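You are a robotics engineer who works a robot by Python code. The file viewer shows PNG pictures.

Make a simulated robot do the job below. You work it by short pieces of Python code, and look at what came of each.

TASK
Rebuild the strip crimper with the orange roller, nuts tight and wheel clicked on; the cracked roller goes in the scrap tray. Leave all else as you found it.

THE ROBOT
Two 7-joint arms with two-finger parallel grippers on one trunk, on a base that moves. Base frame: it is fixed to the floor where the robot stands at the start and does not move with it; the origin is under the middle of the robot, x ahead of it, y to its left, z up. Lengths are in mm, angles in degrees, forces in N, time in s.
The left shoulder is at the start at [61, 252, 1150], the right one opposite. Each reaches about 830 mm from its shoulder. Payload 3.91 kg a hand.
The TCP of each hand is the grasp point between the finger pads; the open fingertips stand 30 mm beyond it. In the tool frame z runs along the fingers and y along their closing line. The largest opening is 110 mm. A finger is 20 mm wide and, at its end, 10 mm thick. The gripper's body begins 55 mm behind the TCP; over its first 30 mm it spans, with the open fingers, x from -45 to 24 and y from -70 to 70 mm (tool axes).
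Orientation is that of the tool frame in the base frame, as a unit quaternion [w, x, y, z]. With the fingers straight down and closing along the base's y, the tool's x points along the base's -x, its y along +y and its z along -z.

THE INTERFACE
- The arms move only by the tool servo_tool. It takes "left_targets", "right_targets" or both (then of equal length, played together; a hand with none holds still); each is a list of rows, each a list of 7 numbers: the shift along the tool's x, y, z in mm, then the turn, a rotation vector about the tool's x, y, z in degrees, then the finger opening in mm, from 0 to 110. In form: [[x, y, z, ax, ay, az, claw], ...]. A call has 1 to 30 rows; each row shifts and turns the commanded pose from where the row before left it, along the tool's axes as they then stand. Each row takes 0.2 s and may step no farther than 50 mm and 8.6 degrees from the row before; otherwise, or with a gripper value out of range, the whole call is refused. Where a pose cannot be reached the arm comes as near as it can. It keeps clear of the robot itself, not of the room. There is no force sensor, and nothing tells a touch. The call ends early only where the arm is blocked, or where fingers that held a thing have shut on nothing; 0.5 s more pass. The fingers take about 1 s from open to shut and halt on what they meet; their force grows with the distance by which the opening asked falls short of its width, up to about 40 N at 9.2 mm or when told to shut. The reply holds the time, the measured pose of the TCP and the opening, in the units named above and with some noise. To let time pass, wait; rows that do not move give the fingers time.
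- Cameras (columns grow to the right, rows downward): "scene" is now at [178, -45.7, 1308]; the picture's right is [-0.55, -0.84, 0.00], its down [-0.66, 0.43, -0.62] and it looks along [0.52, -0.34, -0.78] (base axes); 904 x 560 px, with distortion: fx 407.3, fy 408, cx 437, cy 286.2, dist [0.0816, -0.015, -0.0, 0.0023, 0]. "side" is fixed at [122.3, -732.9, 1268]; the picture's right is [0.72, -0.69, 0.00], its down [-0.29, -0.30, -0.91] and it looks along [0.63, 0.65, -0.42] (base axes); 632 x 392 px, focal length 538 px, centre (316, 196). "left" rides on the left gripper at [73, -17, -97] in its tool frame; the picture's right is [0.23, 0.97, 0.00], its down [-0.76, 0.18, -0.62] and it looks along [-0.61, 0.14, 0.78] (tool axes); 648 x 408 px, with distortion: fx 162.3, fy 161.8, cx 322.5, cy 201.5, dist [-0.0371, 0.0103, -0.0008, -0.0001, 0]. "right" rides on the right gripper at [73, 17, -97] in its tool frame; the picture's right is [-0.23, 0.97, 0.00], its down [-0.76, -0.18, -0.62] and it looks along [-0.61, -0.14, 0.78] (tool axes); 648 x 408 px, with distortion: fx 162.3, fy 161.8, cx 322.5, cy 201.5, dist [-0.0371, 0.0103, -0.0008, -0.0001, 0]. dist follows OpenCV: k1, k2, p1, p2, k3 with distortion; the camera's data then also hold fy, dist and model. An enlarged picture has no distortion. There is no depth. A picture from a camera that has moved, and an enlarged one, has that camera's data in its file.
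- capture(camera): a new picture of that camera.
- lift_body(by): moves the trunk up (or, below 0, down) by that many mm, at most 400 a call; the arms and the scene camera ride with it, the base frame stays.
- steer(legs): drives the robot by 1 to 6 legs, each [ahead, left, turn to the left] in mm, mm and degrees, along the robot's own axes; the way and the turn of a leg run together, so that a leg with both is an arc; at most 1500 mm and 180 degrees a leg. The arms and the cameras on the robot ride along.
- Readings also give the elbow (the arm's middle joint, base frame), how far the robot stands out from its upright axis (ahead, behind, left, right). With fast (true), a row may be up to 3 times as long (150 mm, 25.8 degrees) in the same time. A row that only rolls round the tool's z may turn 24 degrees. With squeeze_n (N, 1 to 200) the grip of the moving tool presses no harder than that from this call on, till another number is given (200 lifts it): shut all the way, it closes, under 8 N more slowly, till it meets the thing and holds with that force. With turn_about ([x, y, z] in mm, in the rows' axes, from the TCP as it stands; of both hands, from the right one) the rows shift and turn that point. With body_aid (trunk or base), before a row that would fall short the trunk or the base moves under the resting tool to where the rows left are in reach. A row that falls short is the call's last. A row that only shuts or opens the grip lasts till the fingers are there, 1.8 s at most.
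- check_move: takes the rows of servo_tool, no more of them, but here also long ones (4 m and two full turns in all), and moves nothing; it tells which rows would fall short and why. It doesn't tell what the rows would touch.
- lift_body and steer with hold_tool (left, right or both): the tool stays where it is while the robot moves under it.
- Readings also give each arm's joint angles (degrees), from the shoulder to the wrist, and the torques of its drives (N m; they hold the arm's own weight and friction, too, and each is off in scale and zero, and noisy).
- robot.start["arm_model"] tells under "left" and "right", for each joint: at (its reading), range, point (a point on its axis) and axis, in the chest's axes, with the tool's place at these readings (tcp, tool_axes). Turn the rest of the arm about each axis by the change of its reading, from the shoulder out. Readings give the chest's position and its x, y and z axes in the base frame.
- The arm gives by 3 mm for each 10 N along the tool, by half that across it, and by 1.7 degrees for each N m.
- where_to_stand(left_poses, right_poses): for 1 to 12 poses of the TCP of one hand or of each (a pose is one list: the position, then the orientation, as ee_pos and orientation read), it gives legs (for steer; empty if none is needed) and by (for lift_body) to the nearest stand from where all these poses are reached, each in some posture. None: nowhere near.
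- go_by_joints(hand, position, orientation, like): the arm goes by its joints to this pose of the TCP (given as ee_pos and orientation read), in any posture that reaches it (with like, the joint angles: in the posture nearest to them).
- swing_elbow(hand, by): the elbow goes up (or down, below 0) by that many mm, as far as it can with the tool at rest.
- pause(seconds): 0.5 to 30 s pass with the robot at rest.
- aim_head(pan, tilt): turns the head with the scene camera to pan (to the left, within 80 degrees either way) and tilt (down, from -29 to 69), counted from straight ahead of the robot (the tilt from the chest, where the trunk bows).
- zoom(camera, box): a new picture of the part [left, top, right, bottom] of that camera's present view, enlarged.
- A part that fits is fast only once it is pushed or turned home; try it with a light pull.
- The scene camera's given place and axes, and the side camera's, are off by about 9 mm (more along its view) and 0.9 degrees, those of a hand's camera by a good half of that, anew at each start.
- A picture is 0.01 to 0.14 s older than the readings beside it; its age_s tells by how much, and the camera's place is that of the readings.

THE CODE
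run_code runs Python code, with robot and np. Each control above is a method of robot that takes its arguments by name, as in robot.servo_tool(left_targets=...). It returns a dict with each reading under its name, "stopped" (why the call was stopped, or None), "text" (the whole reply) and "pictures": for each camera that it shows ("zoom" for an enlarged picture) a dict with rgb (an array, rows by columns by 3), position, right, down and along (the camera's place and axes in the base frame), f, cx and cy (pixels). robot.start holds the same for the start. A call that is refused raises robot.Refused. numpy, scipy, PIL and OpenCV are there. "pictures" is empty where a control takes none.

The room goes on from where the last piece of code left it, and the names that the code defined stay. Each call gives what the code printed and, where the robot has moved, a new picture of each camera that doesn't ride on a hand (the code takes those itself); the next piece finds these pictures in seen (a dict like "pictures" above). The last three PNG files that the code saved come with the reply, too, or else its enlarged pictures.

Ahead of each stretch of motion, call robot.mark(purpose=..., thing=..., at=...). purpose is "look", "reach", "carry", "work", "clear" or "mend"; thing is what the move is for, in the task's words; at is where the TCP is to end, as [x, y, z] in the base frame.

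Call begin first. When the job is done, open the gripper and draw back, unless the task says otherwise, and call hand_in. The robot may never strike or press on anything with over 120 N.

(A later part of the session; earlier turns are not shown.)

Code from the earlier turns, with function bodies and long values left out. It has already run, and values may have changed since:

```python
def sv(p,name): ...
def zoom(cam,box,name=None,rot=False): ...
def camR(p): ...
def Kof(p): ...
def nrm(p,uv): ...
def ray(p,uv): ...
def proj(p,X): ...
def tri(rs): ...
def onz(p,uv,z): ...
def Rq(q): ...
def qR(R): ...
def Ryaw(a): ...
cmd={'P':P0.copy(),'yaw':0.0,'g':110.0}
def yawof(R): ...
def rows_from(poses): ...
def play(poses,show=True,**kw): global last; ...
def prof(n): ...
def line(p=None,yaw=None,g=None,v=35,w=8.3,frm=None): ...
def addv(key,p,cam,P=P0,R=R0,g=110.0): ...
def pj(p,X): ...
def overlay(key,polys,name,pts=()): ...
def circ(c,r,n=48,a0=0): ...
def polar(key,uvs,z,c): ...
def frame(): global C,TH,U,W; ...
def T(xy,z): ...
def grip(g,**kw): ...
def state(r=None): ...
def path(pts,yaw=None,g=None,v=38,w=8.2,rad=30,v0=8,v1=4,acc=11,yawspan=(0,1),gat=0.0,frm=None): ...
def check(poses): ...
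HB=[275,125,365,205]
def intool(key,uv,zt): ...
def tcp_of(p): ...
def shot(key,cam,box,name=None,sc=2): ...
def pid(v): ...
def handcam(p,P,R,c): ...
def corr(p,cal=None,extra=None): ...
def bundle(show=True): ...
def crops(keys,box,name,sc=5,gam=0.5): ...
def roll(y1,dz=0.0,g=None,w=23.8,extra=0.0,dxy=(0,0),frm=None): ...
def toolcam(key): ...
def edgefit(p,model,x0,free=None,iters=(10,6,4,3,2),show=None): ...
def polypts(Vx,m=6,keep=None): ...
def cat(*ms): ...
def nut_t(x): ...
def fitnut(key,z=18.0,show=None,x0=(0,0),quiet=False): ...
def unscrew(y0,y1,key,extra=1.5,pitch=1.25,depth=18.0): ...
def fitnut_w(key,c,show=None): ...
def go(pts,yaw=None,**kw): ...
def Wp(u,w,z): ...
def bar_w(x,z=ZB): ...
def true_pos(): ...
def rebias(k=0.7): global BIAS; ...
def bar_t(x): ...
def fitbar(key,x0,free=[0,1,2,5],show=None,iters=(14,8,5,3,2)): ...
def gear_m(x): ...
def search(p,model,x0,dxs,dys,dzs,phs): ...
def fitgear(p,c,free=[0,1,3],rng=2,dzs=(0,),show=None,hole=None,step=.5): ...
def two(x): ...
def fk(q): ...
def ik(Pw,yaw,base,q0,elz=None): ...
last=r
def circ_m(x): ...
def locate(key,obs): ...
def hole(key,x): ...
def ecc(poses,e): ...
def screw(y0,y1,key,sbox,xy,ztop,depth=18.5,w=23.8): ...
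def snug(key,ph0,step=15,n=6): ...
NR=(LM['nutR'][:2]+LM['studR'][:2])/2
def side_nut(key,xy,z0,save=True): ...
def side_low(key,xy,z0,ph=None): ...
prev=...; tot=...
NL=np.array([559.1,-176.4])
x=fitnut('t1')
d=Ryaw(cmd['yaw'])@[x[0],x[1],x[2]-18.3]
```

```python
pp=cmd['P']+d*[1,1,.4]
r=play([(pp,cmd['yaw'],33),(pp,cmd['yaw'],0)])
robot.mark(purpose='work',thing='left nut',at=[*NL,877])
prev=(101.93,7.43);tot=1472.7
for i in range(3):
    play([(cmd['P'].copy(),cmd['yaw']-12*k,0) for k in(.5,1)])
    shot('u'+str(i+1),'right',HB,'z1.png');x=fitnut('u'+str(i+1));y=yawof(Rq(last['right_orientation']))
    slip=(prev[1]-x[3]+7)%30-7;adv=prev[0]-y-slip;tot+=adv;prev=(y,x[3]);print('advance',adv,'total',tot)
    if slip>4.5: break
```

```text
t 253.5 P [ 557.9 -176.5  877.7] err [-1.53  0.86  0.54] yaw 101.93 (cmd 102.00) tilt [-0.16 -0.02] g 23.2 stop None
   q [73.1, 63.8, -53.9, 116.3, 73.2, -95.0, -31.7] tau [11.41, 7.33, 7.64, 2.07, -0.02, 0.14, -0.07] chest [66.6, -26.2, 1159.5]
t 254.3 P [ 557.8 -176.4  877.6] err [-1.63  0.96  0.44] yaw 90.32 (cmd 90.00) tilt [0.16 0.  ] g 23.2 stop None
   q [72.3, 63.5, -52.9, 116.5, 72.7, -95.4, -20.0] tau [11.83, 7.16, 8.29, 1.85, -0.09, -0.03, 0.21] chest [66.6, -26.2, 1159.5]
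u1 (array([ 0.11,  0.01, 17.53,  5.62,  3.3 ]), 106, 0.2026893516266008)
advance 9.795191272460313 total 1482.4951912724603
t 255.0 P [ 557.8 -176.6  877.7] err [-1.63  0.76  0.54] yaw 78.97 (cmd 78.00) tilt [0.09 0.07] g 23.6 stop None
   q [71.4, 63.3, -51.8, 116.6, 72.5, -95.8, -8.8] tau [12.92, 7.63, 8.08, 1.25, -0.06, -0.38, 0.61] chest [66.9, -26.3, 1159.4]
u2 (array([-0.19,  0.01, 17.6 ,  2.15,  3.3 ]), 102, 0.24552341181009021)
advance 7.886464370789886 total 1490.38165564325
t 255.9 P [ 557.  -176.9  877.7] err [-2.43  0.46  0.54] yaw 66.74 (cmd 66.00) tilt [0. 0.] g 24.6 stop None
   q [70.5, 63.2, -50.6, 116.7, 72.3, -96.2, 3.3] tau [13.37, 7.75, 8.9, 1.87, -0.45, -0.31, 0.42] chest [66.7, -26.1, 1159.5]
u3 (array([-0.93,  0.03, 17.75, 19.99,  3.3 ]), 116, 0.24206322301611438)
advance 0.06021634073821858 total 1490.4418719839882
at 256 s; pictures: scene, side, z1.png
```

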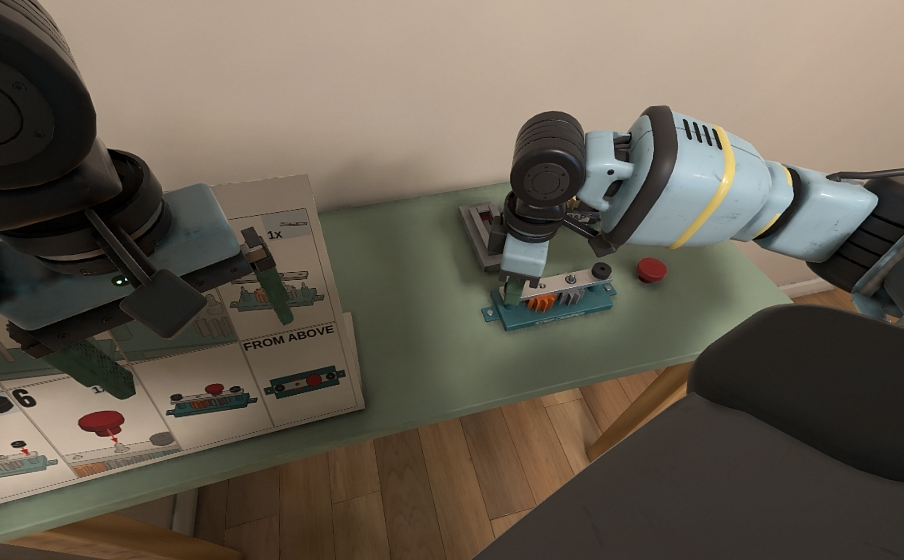

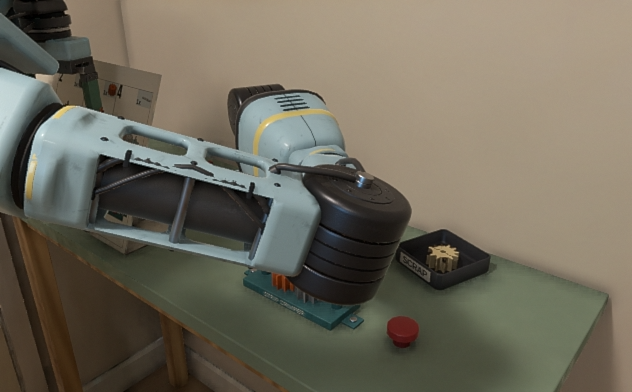

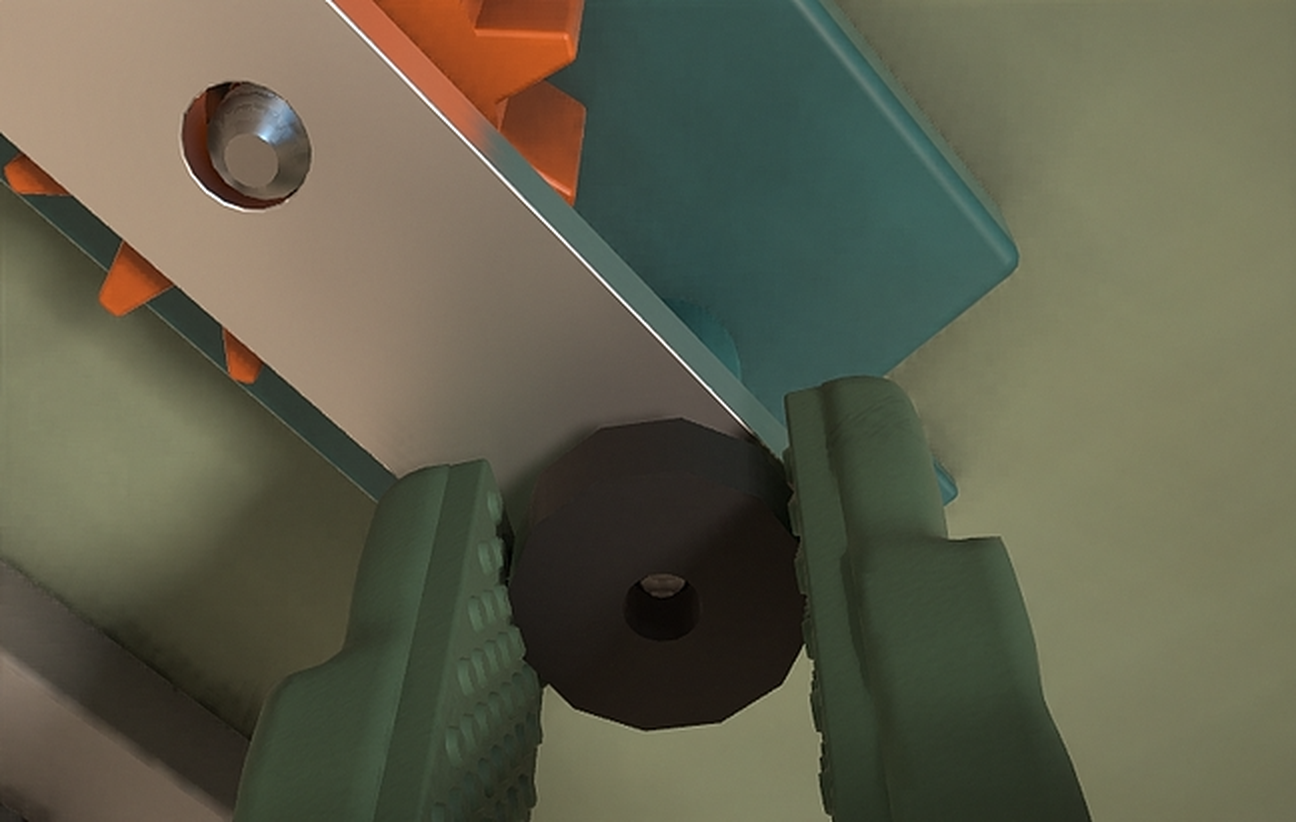

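```python
robot.mark(purpose='clear',thing='left nut',at=[*NL,900])
r=grip(38)
def wheel_m(x): # x,y,z top rim, phase, R, thickness
    v=np.array([73,17.])-x[:2];v/=np.linalg.norm(v)
    a=polypts(circ(x[:3],x[4],12,x[3]),10);b=polypts(circ([x[0],x[1],x[2]+x[5]],x[4],12,x[3]),10)
    ang=np.radians(15+30*np.repeat(np.arange(12),10)+15);s=np.cos(ang)*.974+np.sin(ang)*.227
    return cat((a[0][s<0],a[1][s<0]),(b[0][s>.5],b[1][s>.5]))
wr=edgefit(toolcam('C1'),wheel_m,[0,-0.95,14.5,15,21,8],free=[1,2,3,4,5],iters=(14,8,5,3,2));print(wr)
def fitwheel(key,x0,show=None):
    o=edgefit(toolcam(key),wheel_m,[*x0[:4],*wr[0][4:]],free=[0,1,2,3],iters=(20,12,6,3,2),show=show);print(key,o);return o[0]
w3=fitwheel('C3',wr[0]);fitwheel('D2',wr[0])
BIAS=np.array([0.,1.1,0.5])
WS=np.array([592.3,-410.4])
robot.mark(purpose='reach',thing='wheel',at=[*WS,836])
r=go([T(NL,903),T(WS,903),T(WS,838)],yaw=97.3,g=58,gat=.3,rad=25,v0=8,v1=4,yawspan=(.06,.8));rebias()
WHB=[250,110,390,230]
shot('v1','right',WHB);xw=fitwheel('v1',[0,0,wr[0][2]+2,15],show='z1.png')
shot('vs','scene',[480,225,640,340],'z2.png',sc=1.5)
```

```text
t 257.0 P [ 557.2 -177.   877.9] err [-2.23  0.36  0.74] yaw 66.08 (cmd 66.00) tilt [0. 0.] g 37.5 stop None
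   q [70.5, 63.1, -50.6, 116.6, 72.3, -96.3, 3.8] tau [11.63, 6.96, 7.69, 1.74, -0.08, 0.02, -0.05] chest [66.7, -26.2, 1159.5]
(array([ 0.  , -0.38, 11.69, 16.17, 20.97, 10.03]), 97, 0.3048241803987138)
C3 (array([ 0.04, -0.12, 11.99, 16.29, 20.97, 10.03]), 96, 0.4817883762892814)
D2 (array([-0.03, -0.01, 14.25, 16.47, 20.97, 10.03]), 100, 0.2682786288045111)
t 260.0 P [ 591.7 -410.4  839.3] err [-0.6  1.1  1.8] yaw 97.38 (cmd 97.30) tilt [ 0.1  -0.24] g 57.5 stop None
   q [56.9, 92.4, -54.7, 101.1, 87.3, -67.0, -63.2] tau [7.31, 15.19, 7.81, -0.2, -0.07, -0.03, -0.03] chest [66.1, -26.3, 1159.8]
true [ 592.02 -411.6   839.21] e [-0.28 -0.1   1.71] BIAS [-0.2   0.26  1.35]
v1 (array([-1.58, -0.78, 14.79, 16.38, 20.97, 10.03]), 100, 0.27509619303766597)
at 260 s; pictures: scene, side, z1.png, z2.png
```

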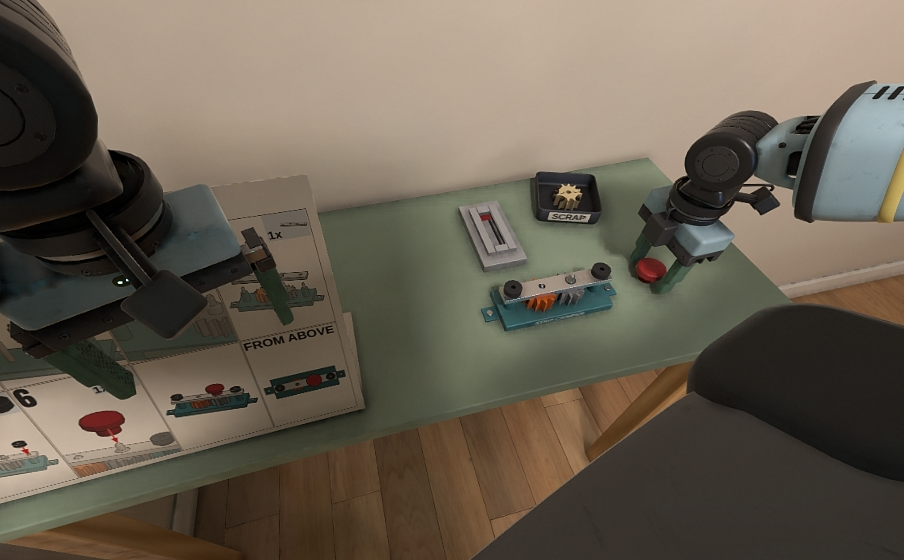

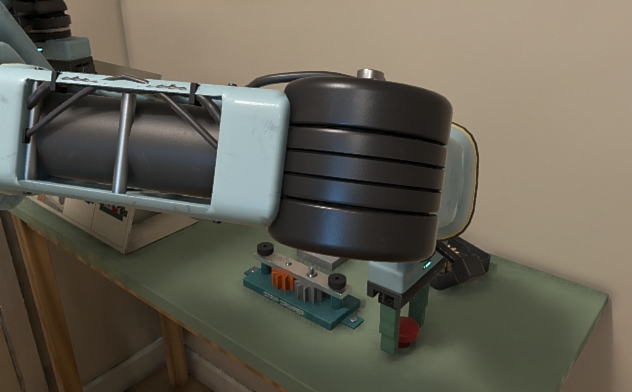

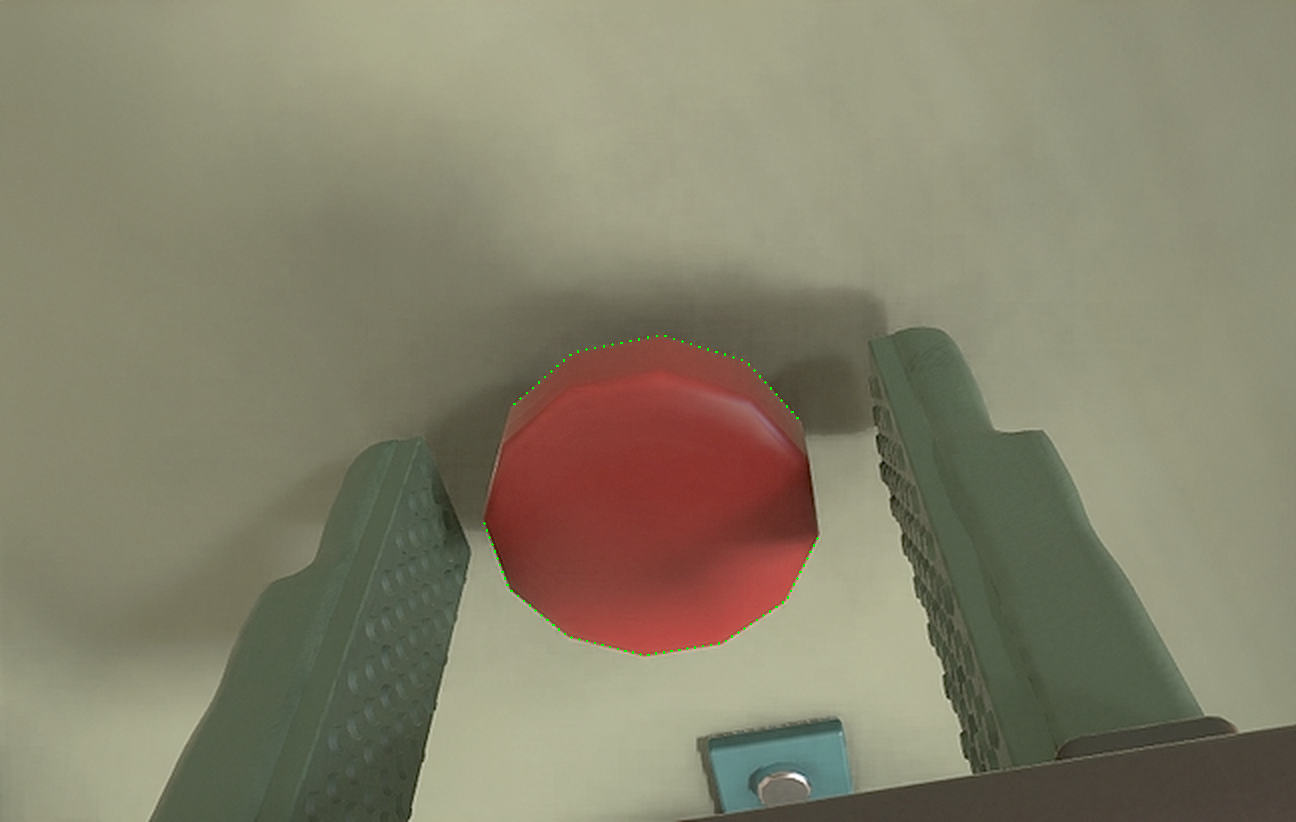

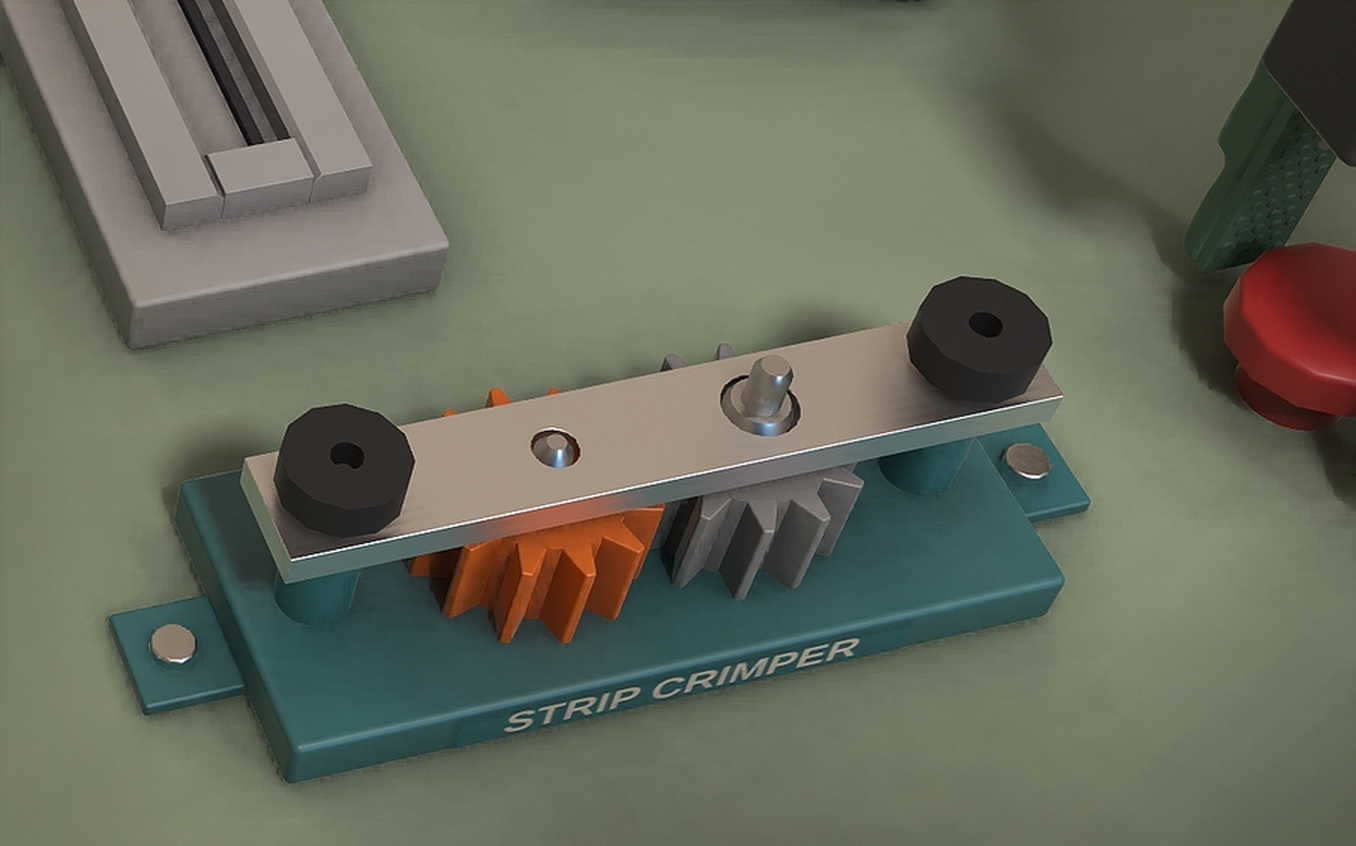

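```python
pp=cmd['P']+Ryaw(cmd['yaw'])@[xw[0],xw[1]+.1,xw[2]-11.9]
r=play([(pp,cmd['yaw'],52),(pp,cmd['yaw'],0)])
shot('v2','right',WHB);xw=fitwheel('v2',[0,0,12,16])
SH=np.array([569.3,-266.1])
robot.mark(purpose='carry',thing='wheel',at=[*SH,886])
BIAS=np.array([-0.4,0.5,1.0])
tp=np.array([*SH,0])-Ryaw(97.3)@[xw[0],xw[1],0]
r=go([cmd['P']+[0,0,80],T(tp,915),T(tp,887.5+xw[2])],rad=28,v0=8,v1=3,acc=8);rebias()
shot('v3','right',WHB);xw=fitwheel('v3',xw)
shot('v4','right',[250,80,390,225],'z1.png')
shot('vs2','scene',[520,215,640,315],'z2.png',sc=1.5)
shot('vd2','side',[260,230,366,310],'z3.png')
```

```text
t 261.0 P [ 592.8 -409.4  835.8] err [0.03 0.45 1.19] yaw 97.38 (cmd 97.30) tilt [ 0.1  -0.24] g 39.8 stop None
   q [56.8, 92.0, -54.7, 101.0, 86.8, -66.8, -62.8] tau [7.05, 14.87, 7.74, -0.11, -0.07, -0.05, 0.0] chest [66.2, -26.3, 1159.8]
v2 (array([-0.01, -0.1 , 11.79, 16.44, 20.97, 10.03]), 100, 0.27806745895545093)
t 263.6 P [ 566.2 -265.   898.3] err [-3.4   1.62  0.01] yaw 97.29 (cmd 97.30) tilt [0.31 0.18] g 39.8 stop None
   q [67.4, 79.4, -48.2, 117.2, 80.3, -88.3, -38.3] tau [9.11, 10.41, 8.09, 1.04, -0.08, 0.05, 0.02] chest [67.0, -26.0, 1158.6]
true [ 566.35 -265.7   897.95] e [-3.25  0.92 -0.34] BIAS [-2.39  0.79  0.06]
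v3 (array([ 0.03, -0.16, 11.68, 16.68, 20.97, 10.03]), 95, 0.4284525454528671)
at 264 s; pictures: scene, side, z1.png, z2.png, z3.png
```

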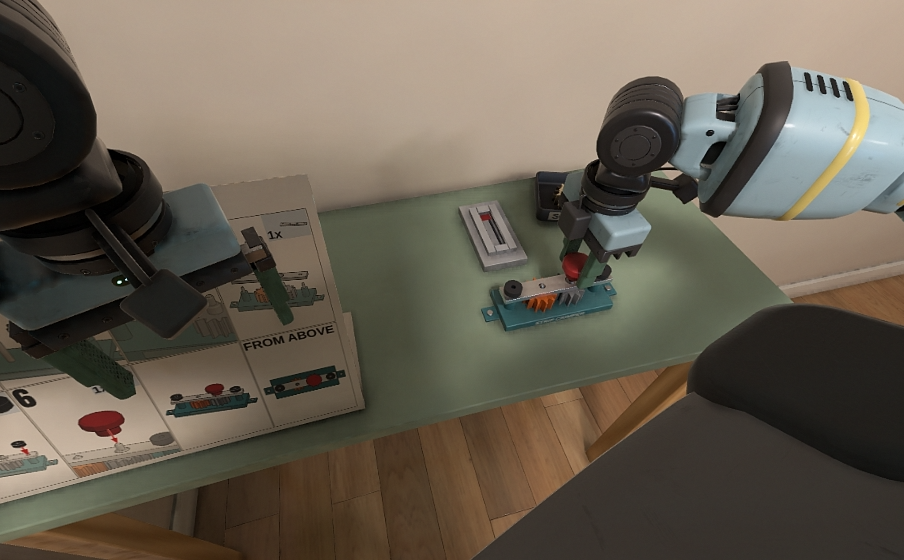

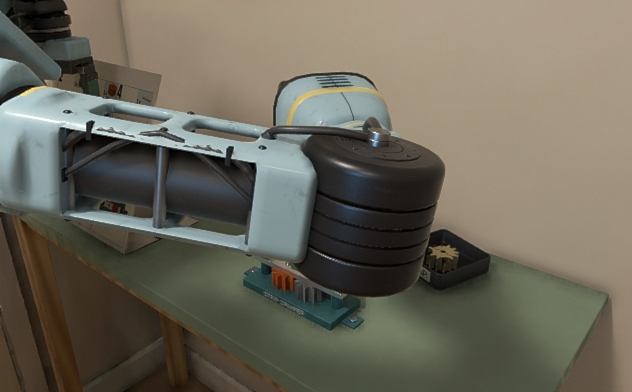

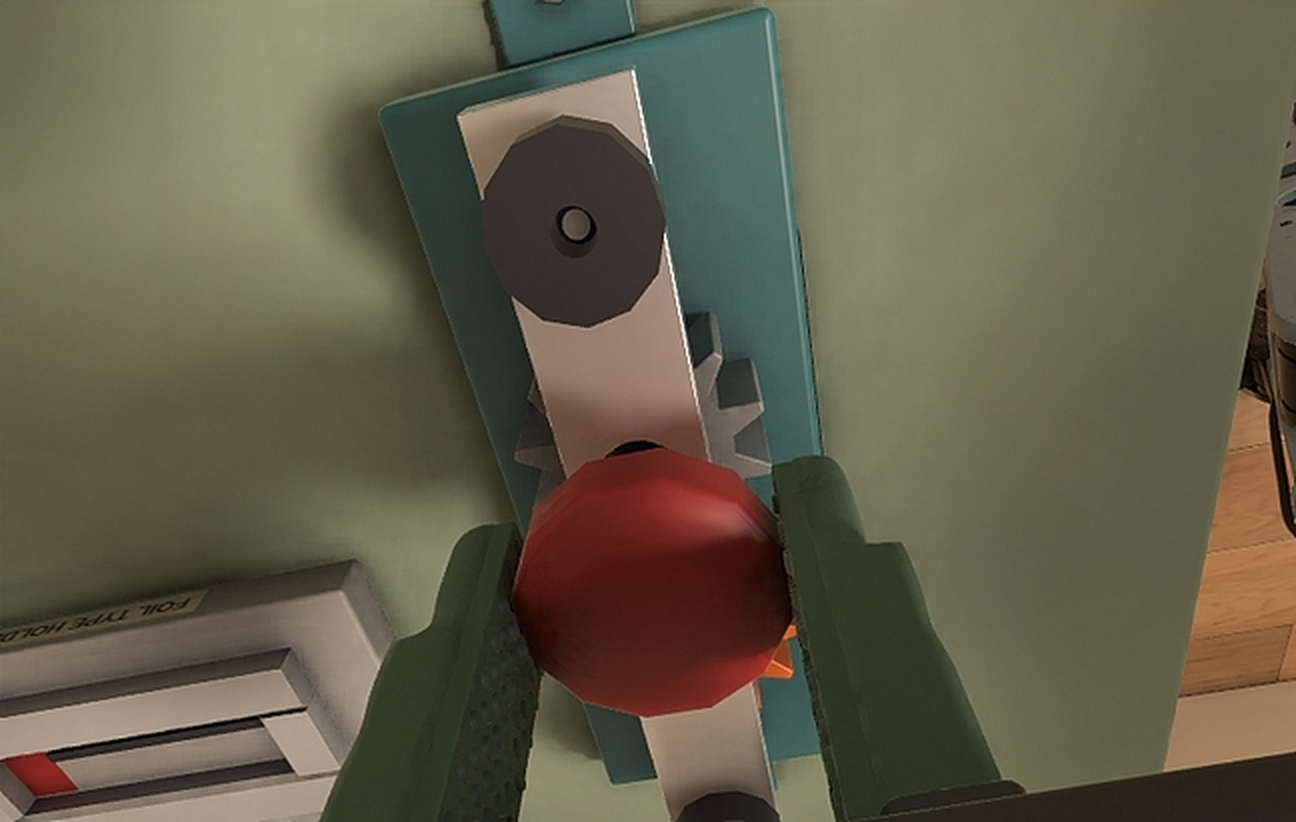

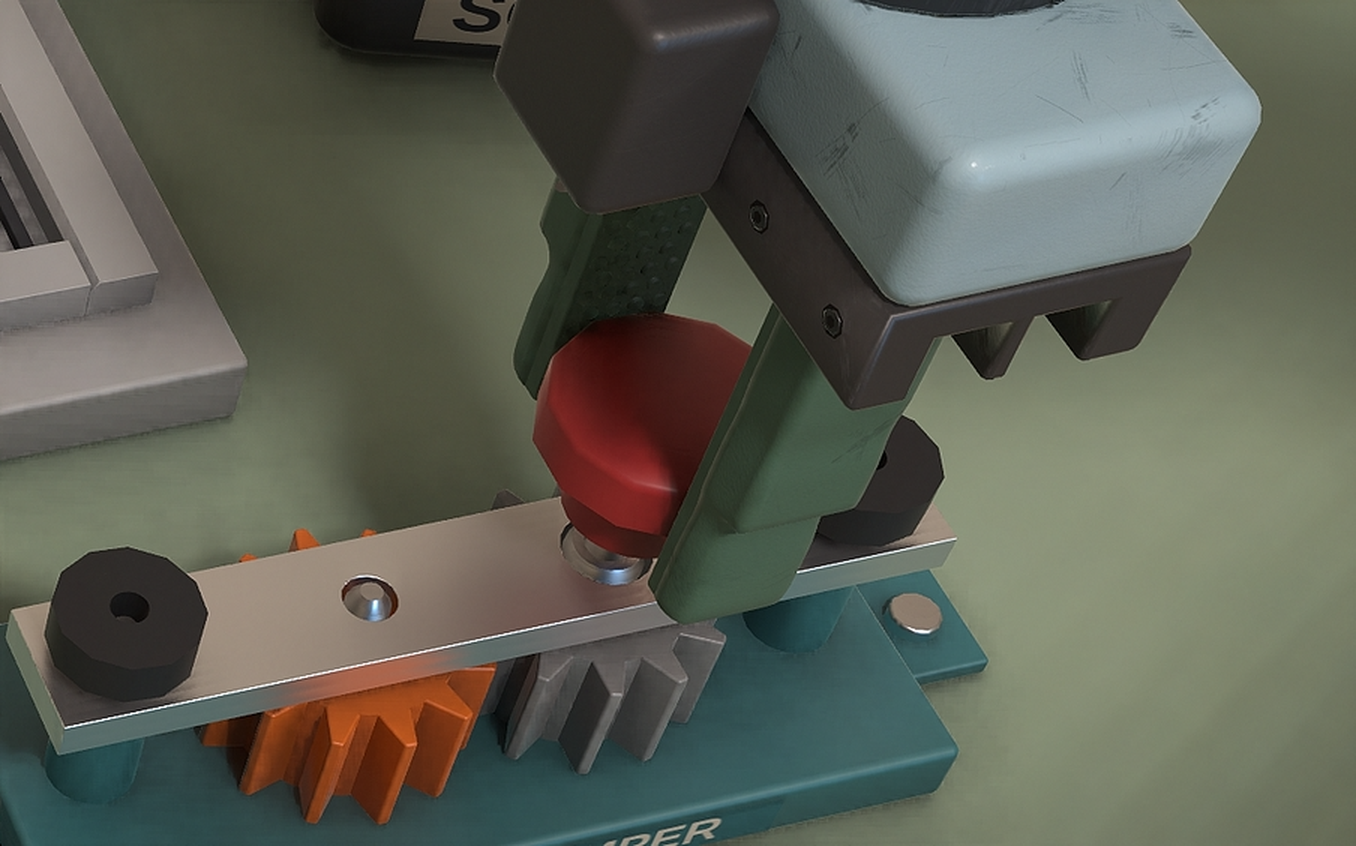

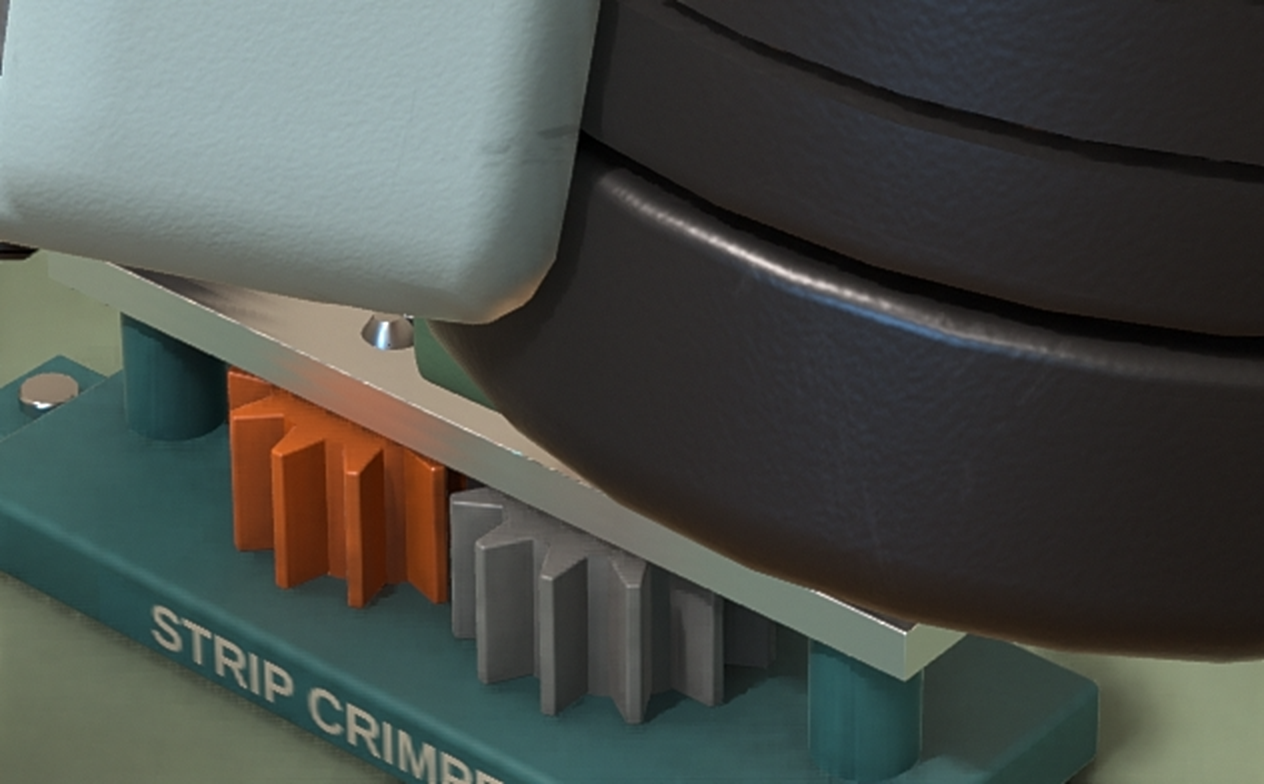

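```python
nref=fitnut('C2',z=27,x0=(46,0))
nnow=fitnut('v4',z=39,x0=(46,-1.5),show='z1.png')
nnow2=fitnut('v3',z=39,x0=(46,-1.5))
print('delta',nnow[:3]-nref[:3],nnow2[:3]-nref[:3])
g1=fitgear(toolcam('C2'),[0,0,48.5],free=[0,1,3],rng=1.5);g2=fitgear(toolcam('v3'),[0,-2,48.5+nnow[2]-nref[2]],free=[0,1,3],rng=2)
```

```text
C2 (array([46.29,  0.66, 25.94,  1.29,  3.3 ]), 97, 0.02430002604188721)
v4 (array([46.23, -0.6 , 39.07,  7.01,  3.3 ]), 123, 0.02525627134923683)
v3 (array([46.23, -0.6 , 39.11,  6.86,  3.3 ]), 95, 0.059403779731214496)
delta [-0.06 -1.26 13.12] [-0.06 -1.26 13.16]
(array([ 0.29, -0.05, 48.5 , 16.41, 24.35, 17.26,  1.07,  2.88]), 77, 0.45794425380824955)
(array([ 0.54, -1.9 , 61.62, 16.23, 24.35, 17.26,  1.07,  2.88]), 85, 0.47216642514856827)
at 264 s; pictures: z1.png
```

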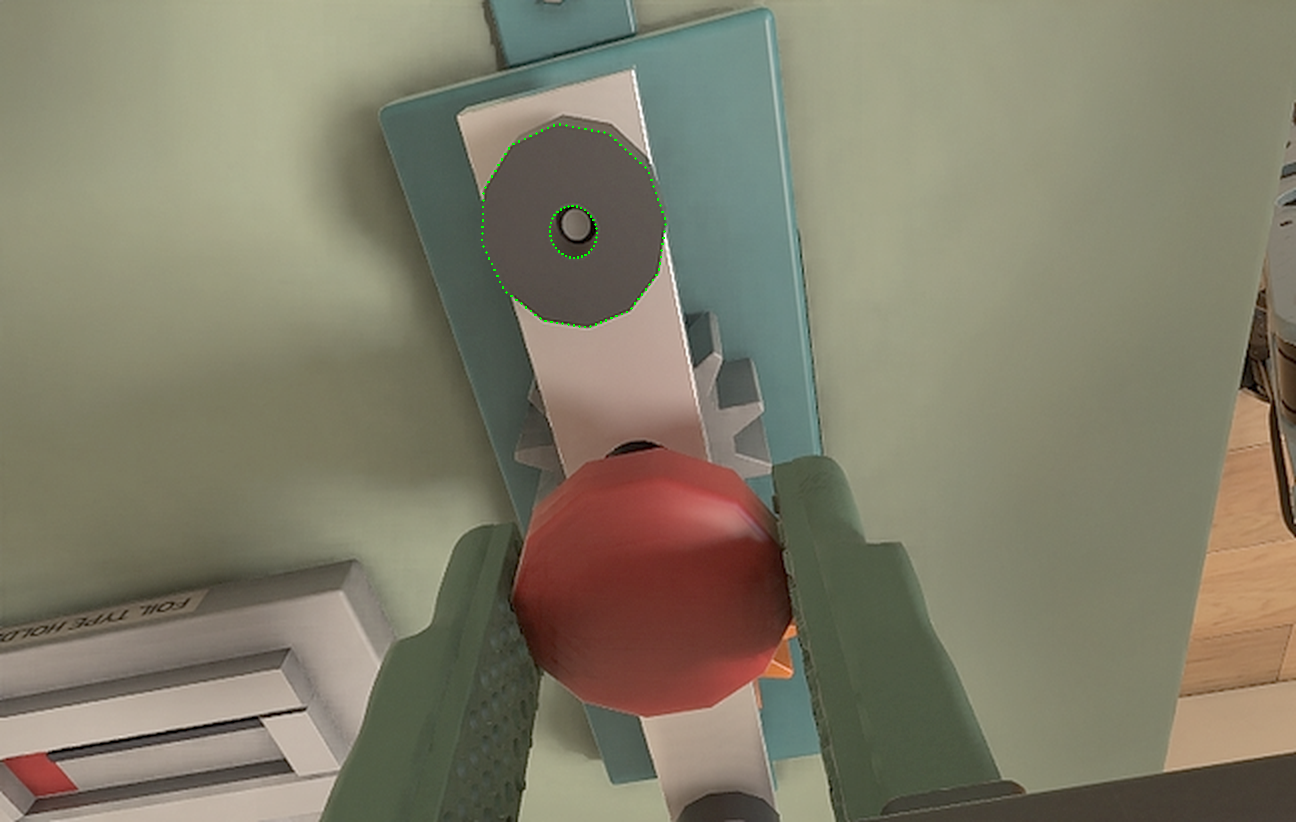

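```python
print(cmd, BIAS)
print(last['text'][:1500] if isinstance(last,dict) else last)
shot('w10','right',WHB)
```

```text
{'P': array([ 569.6 , -266.62,  898.29]), 'yaw': np.float64(97.3), 'g': 0} [-2.39  0.79  0.06]
time_s: 263.6
left_ee_pos: [419.2, 142.1, 1041.7]
left_orientation: [0.0, -0.21, 0.978, 0.0]
left_gripper_width: 109.9
left_joint angles: [105.3, 10.7, -64.2, 101.7, 84.3, -115.2, 87.4]
left_joint torques: [16.14, -2.04, 8.2, -0.52, 0.09, 0.01, -0.12]
left_elbow: [266.8, 377.5, 1103.8]
right_ee_pos: [566.2, -265.0, 898.3]
right_orientation: [-0.003, 0.751, -0.661, 0.001]
right_gripper_width: 39.8
right_joint angles: [67.4, 79.4, -48.2, 117.2, 80.3, -88.3, -38.3]
right_joint torques: [9.11, 10.41, 8.09, 1.04, -0.08, 0.05, 0.02]
right_elbow: [384.1, -512.3, 1102.8]
right joints allow a turn about the tool's z of: [210.0, -130.0]
trunk travel left (down, up): [-413.0, 101.0]
robot x, y, heading: [28.2, -41.7, 23.9]
stands out: [484.0, 286.0, 350.0, 647.0]
chest position: [67.0, -26.0, 1158.6]
chest axes: [[0.8236, 0.3694, -0.4303], [-0.4092, 0.9124, 0.0], [0.3926, 0.1761, 0.9027]]
head pan, tilt: [-33.2, 51.6]
at 264 s; pictures: 475_zoom.png
```

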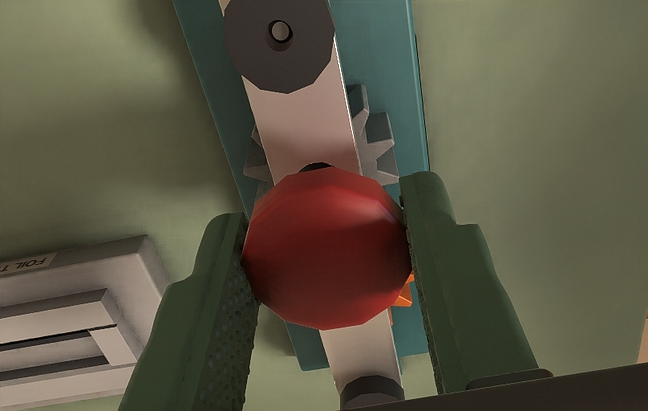

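```python
R=Ryaw(cmd['yaw']);P0=cmd['P'].copy()
robot.mark(purpose='carry',thing='wheel',at=[569,-266,886])
ps=[(P0+R@np.array(d),cmd['yaw'],0) for d in ([0,-1.1,0.4],[0,-1.5,1.5],[0,-1.5,3.2],[0,-1.5,5],[0,-1.5,7])]
play(ps)
print(last['right_joint torques'])
shot('w11','right',WHB)
n=fitnut('w11',z=32,x0=(46,0));w=fitwheel('w11',xw if len(xw)>3 else [*xw,0])
print(n[2]-w[2])
```

```text
t 264.9 P [ 569.7 -267.   892.2] err [-1.39 -0.57  0.91] yaw 97.29 (cmd 97.30) tilt [0.31 0.18] g 39.8 stop None
   q [66.9, 78.9, -48.5, 116.4, 79.6, -87.6, -38.7] tau [9.2, 10.17, 7.9, 0.88, -0.04, 0.01, -0.01] chest [67.0, -26.0, 1158.6]
[9.2, 10.17, 7.9, 0.88, -0.04, 0.01, -0.01]
w11 (array([45.6 ,  2.04, 32.2 ,  7.05,  3.3 ]), 97, 0.20036289454872097)
w11 (array([ 0.02, -0.16, 11.67, 16.45, 20.97, 10.03]), 97, 0.41116341541086077)
20.535260915428758
at 265 s; pictures: scene, side, 477_zoom.png
```

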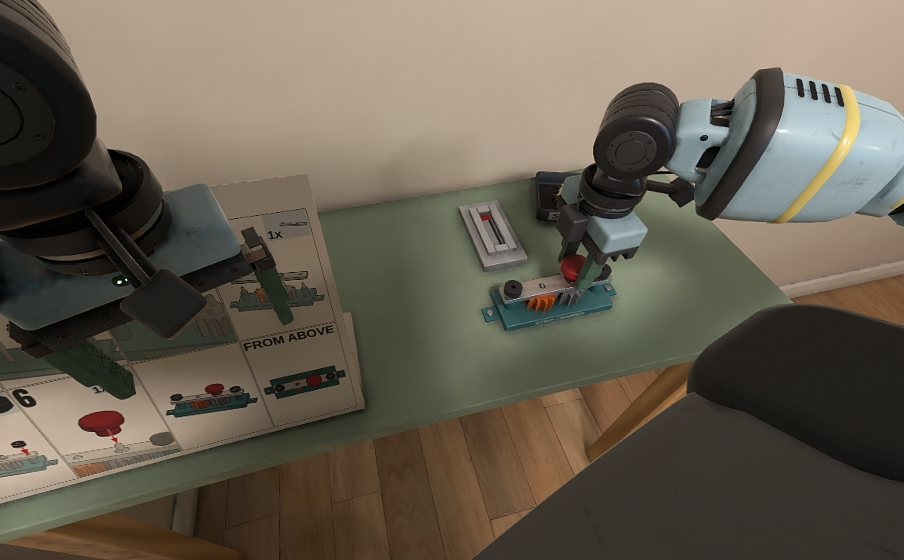

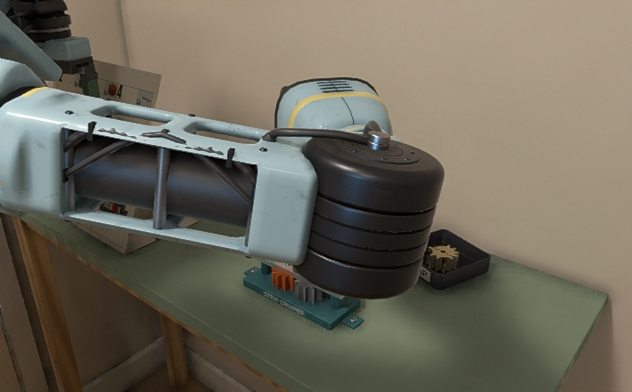

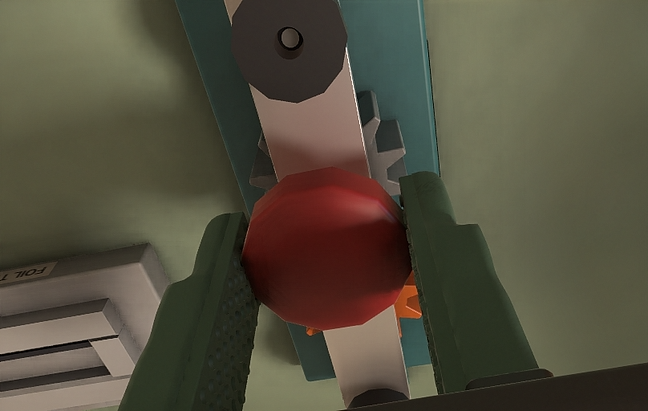

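```python
shot('w11s','scene',[540,235,620,315],sc=1)
for k in ('C2','w10','w11'):
    fitnut(k,z={'C2':26,'w10':39,'w11':32}[k],x0=(46,0.5))
```

```text
C2 (array([46.29,  0.66, 25.94,  1.28,  3.3 ]), 97, 0.01815836913280914)
w10 (array([46.23, -0.61, 39.11,  6.88,  3.3 ]), 95, 0.05012161346596291)
w11 (array([45.6 ,  2.04, 32.2 ,  7.05,  3.3 ]), 97, 0.20036289454872097)
at 265 s; pictures: 479_zoom.png
```

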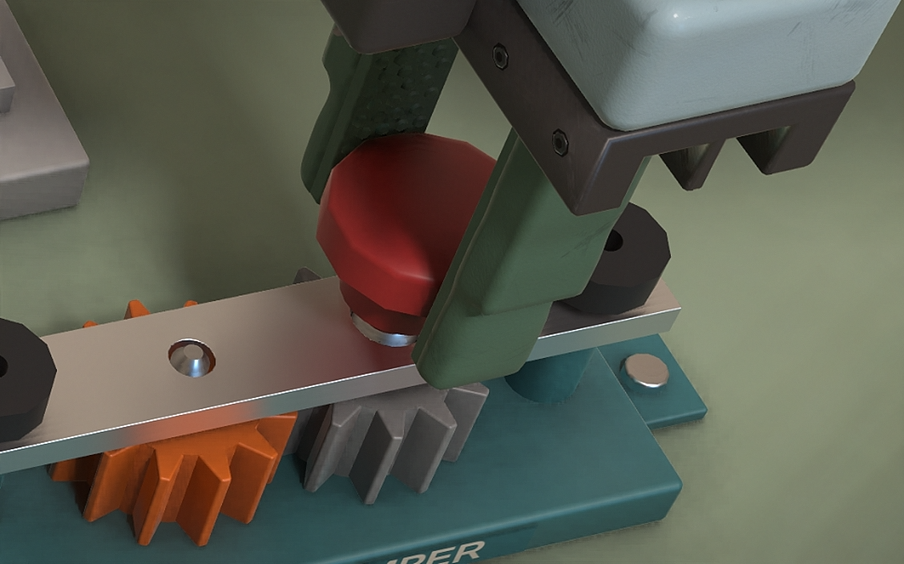

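```python
for z0 in (31,33,34):
    fitnut('w11',z=z0,x0=(46,1.5))
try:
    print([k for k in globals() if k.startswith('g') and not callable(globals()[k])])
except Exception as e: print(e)
import types
for k in ('gref','gr','gnow'):
    if k in globals(): print(k,globals()[k])
```

```text
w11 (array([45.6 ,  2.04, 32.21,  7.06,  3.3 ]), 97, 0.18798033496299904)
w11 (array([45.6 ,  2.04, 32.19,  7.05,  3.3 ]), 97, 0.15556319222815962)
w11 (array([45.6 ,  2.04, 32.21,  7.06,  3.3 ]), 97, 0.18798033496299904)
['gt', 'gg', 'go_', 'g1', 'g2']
at 265 s; pictures: none, as the robot has not moved
```

```python
R=Ryaw(cmd['yaw']);P0=cmd['P'].copy()
robot.mark(purpose='work',thing='wheel',at=[569,-266,885])
ps=[(P0+R@np.array(d),cmd['yaw'],0) for d in ([-.2,.3,1.5],[-.3,.5,3.3],[-.3,.5,5],[-.3,.5,6.7],[-.3,.5,8.2],[-.3,.5,9.3])]
play(ps)
shot('w12','right',WHB)
n=fitnut('w12',z=27,x0=(46,1));w=fitwheel('w12',w)
print(n[2]-w[2])
shot('w12s','scene',[540,235,620,315],sc=1);
```

```text
t 266.3 P [ 569.5 -264.5  884.8] err [-1.05  1.69  2.81] yaw 97.38 (cmd 97.30) tilt [0.32 0.02] g 39.8 stop None
   q [66.2, 78.5, -48.9, 116.2, 78.7, -87.0, -38.6] tau [6.56, 9.12, 5.93, 0.58, 0.03, 0.24, -0.06] chest [66.4, -26.5, 1158.2]
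w12 (array([46.26,  1.49, 25.9 ,  7.  ,  3.3 ]), 101, 0.2076037316595919)
w12 (array([-0.06, -0.16, 11.8 , 16.41, 20.97, 10.03]), 99, 0.37424010005260927)
14.09321853421288
at 266 s; pictures: scene, side, 481_zoom.png, 482_zoom.png
```

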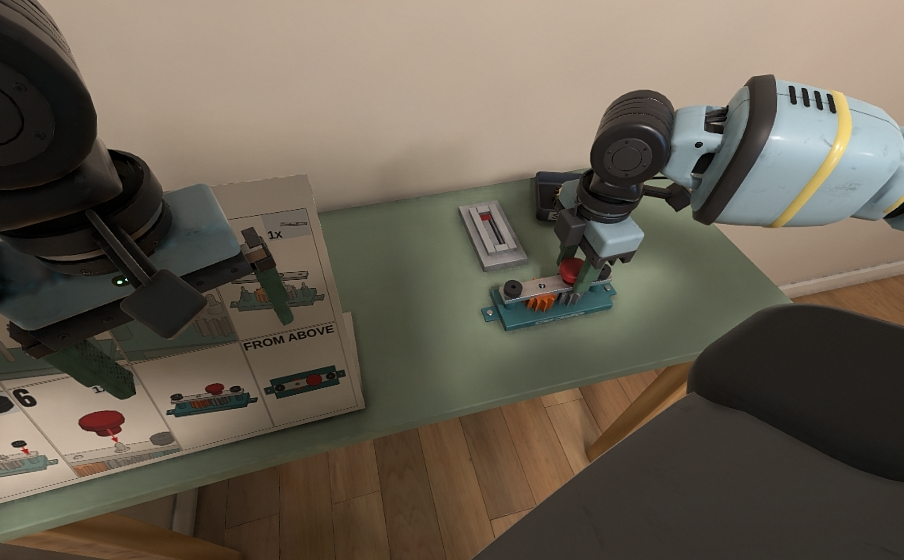

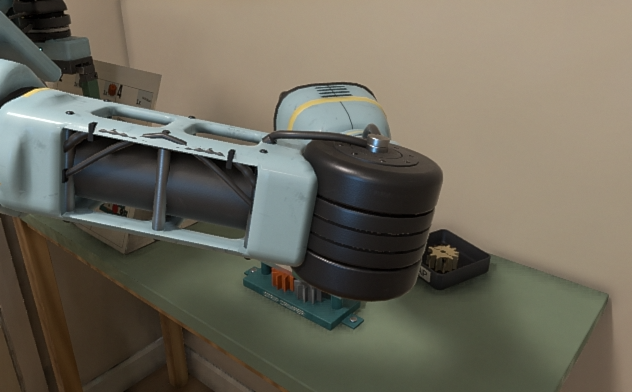

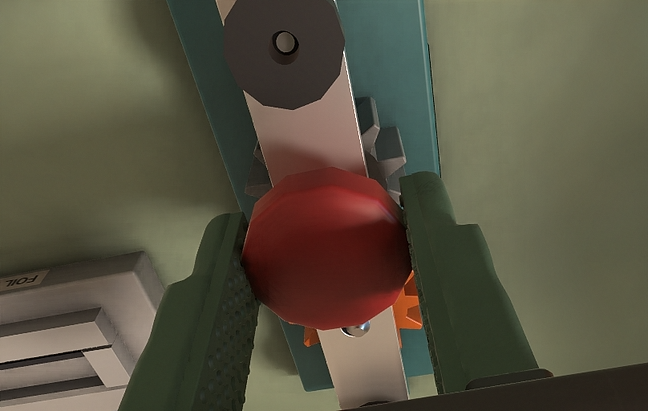

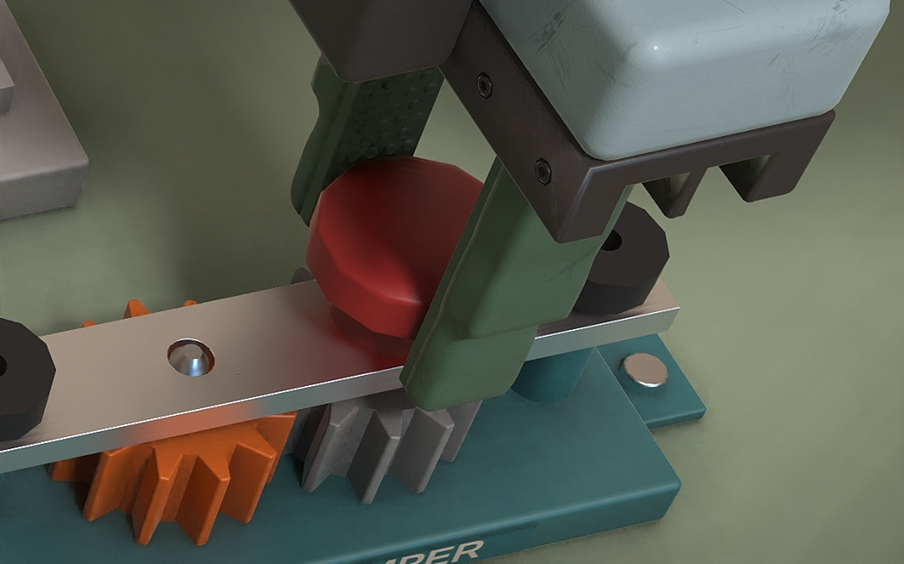

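```python
P0=cmd['P'].copy()
play([(P0+[0,0,-d],cmd['yaw'],0) for d in (1.5,3,4.2)])
shot('w13','right',WHB)
n=fitnut('w13',z=26,x0=(46,1));w=fitwheel('w13',w)
print(n[2]-w[2], cmd)
```

```text
t 267.2 P [ 569.4 -264.4  884.8] err [-1.15  1.79  7.01] yaw 97.38 (cmd 97.30) tilt [0.32 0.02] g 39.8 stop None
   q [66.1, 78.5, -48.8, 116.1, 78.7, -86.9, -38.6] tau [2.79, 7.14, 2.57, 1.22, 0.17, 0.33, 0.03] chest [65.9, -25.0, 1158.9]
w13 (array([46.28,  1.44, 25.88,  7.07,  3.3 ]), 103, 0.2118999832304884)
w13 (array([-0.12, -0.13, 11.92, 16.37, 20.97, 10.03]), 97, 0.4051025962844127)
13.967075630918744 {'P': array([ 570.55, -266.19,  877.79]), 'yaw': np.float64(97.3), 'g': 0}
at 267 s; pictures: scene, side, 485_zoom.png
```

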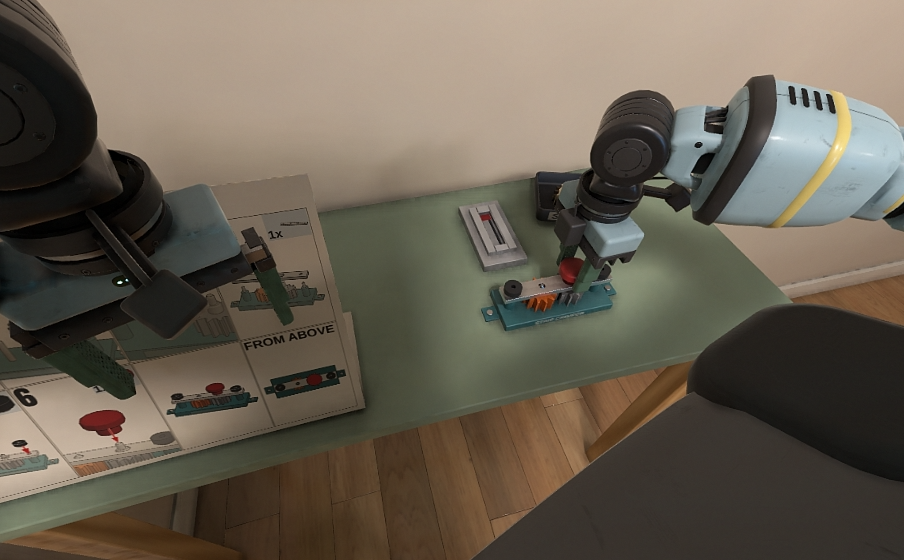

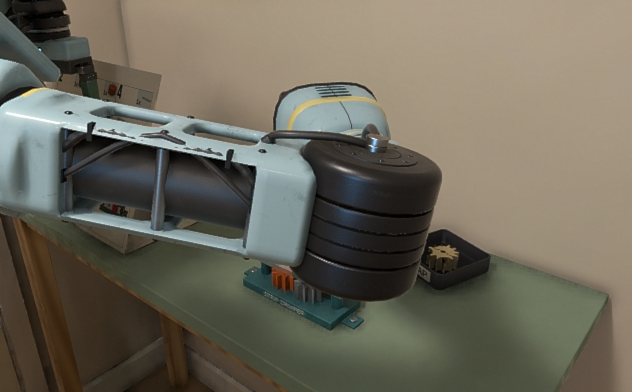

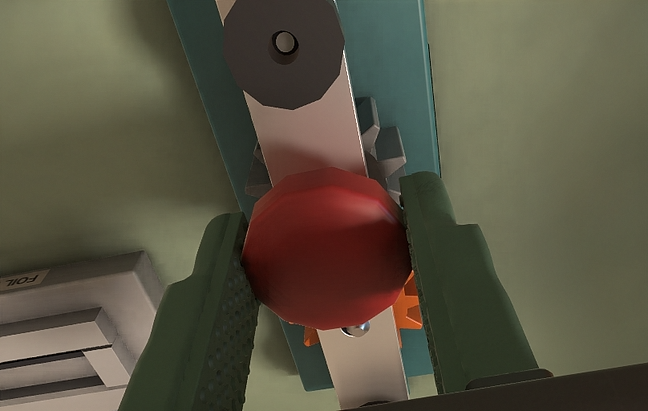

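```python
P0=cmd['P'].copy()
robot.mark(purpose='work',thing='wheel',at=[569,-265,887])
play([(np.r_[P0[:2],z],cmd['yaw'],0) for z in (881,884,885.8,886.8)])
shot('w14','right',WHB)
n=fitnut('w14',z=26,x0=(46,1));w=fitwheel('w14',w)
print(n[2]-w[2], cmd)
```

```text
t 268.5 P [ 569.6 -265.   886.6] err [-0.95  1.19 -0.2 ] yaw 97.29 (cmd 97.30) tilt [0.15 0.17] g 39.8 stop None
   q [66.2, 78.7, -48.7, 116.3, 79.0, -87.0, -38.6] tau [10.16, 10.53, 8.56, 1.01, -0.13, -0.11, 0.02] chest [67.2, -26.7, 1158.7]
w14 (array([46.17,  1.32, 26.77,  7.  ,  3.3 ]), 102, 0.053122319765799175)
w14 (array([-0.1 , -0.15, 11.87, 16.43, 20.97, 10.03]), 99, 0.4622008391731291)
14.906478742948607 {'P': array([ 570.55, -266.19,  886.8 ]), 'yaw': np.float64(97.3), 'g': 0}
at 268 s; pictures: scene, side, 488_zoom.png
```

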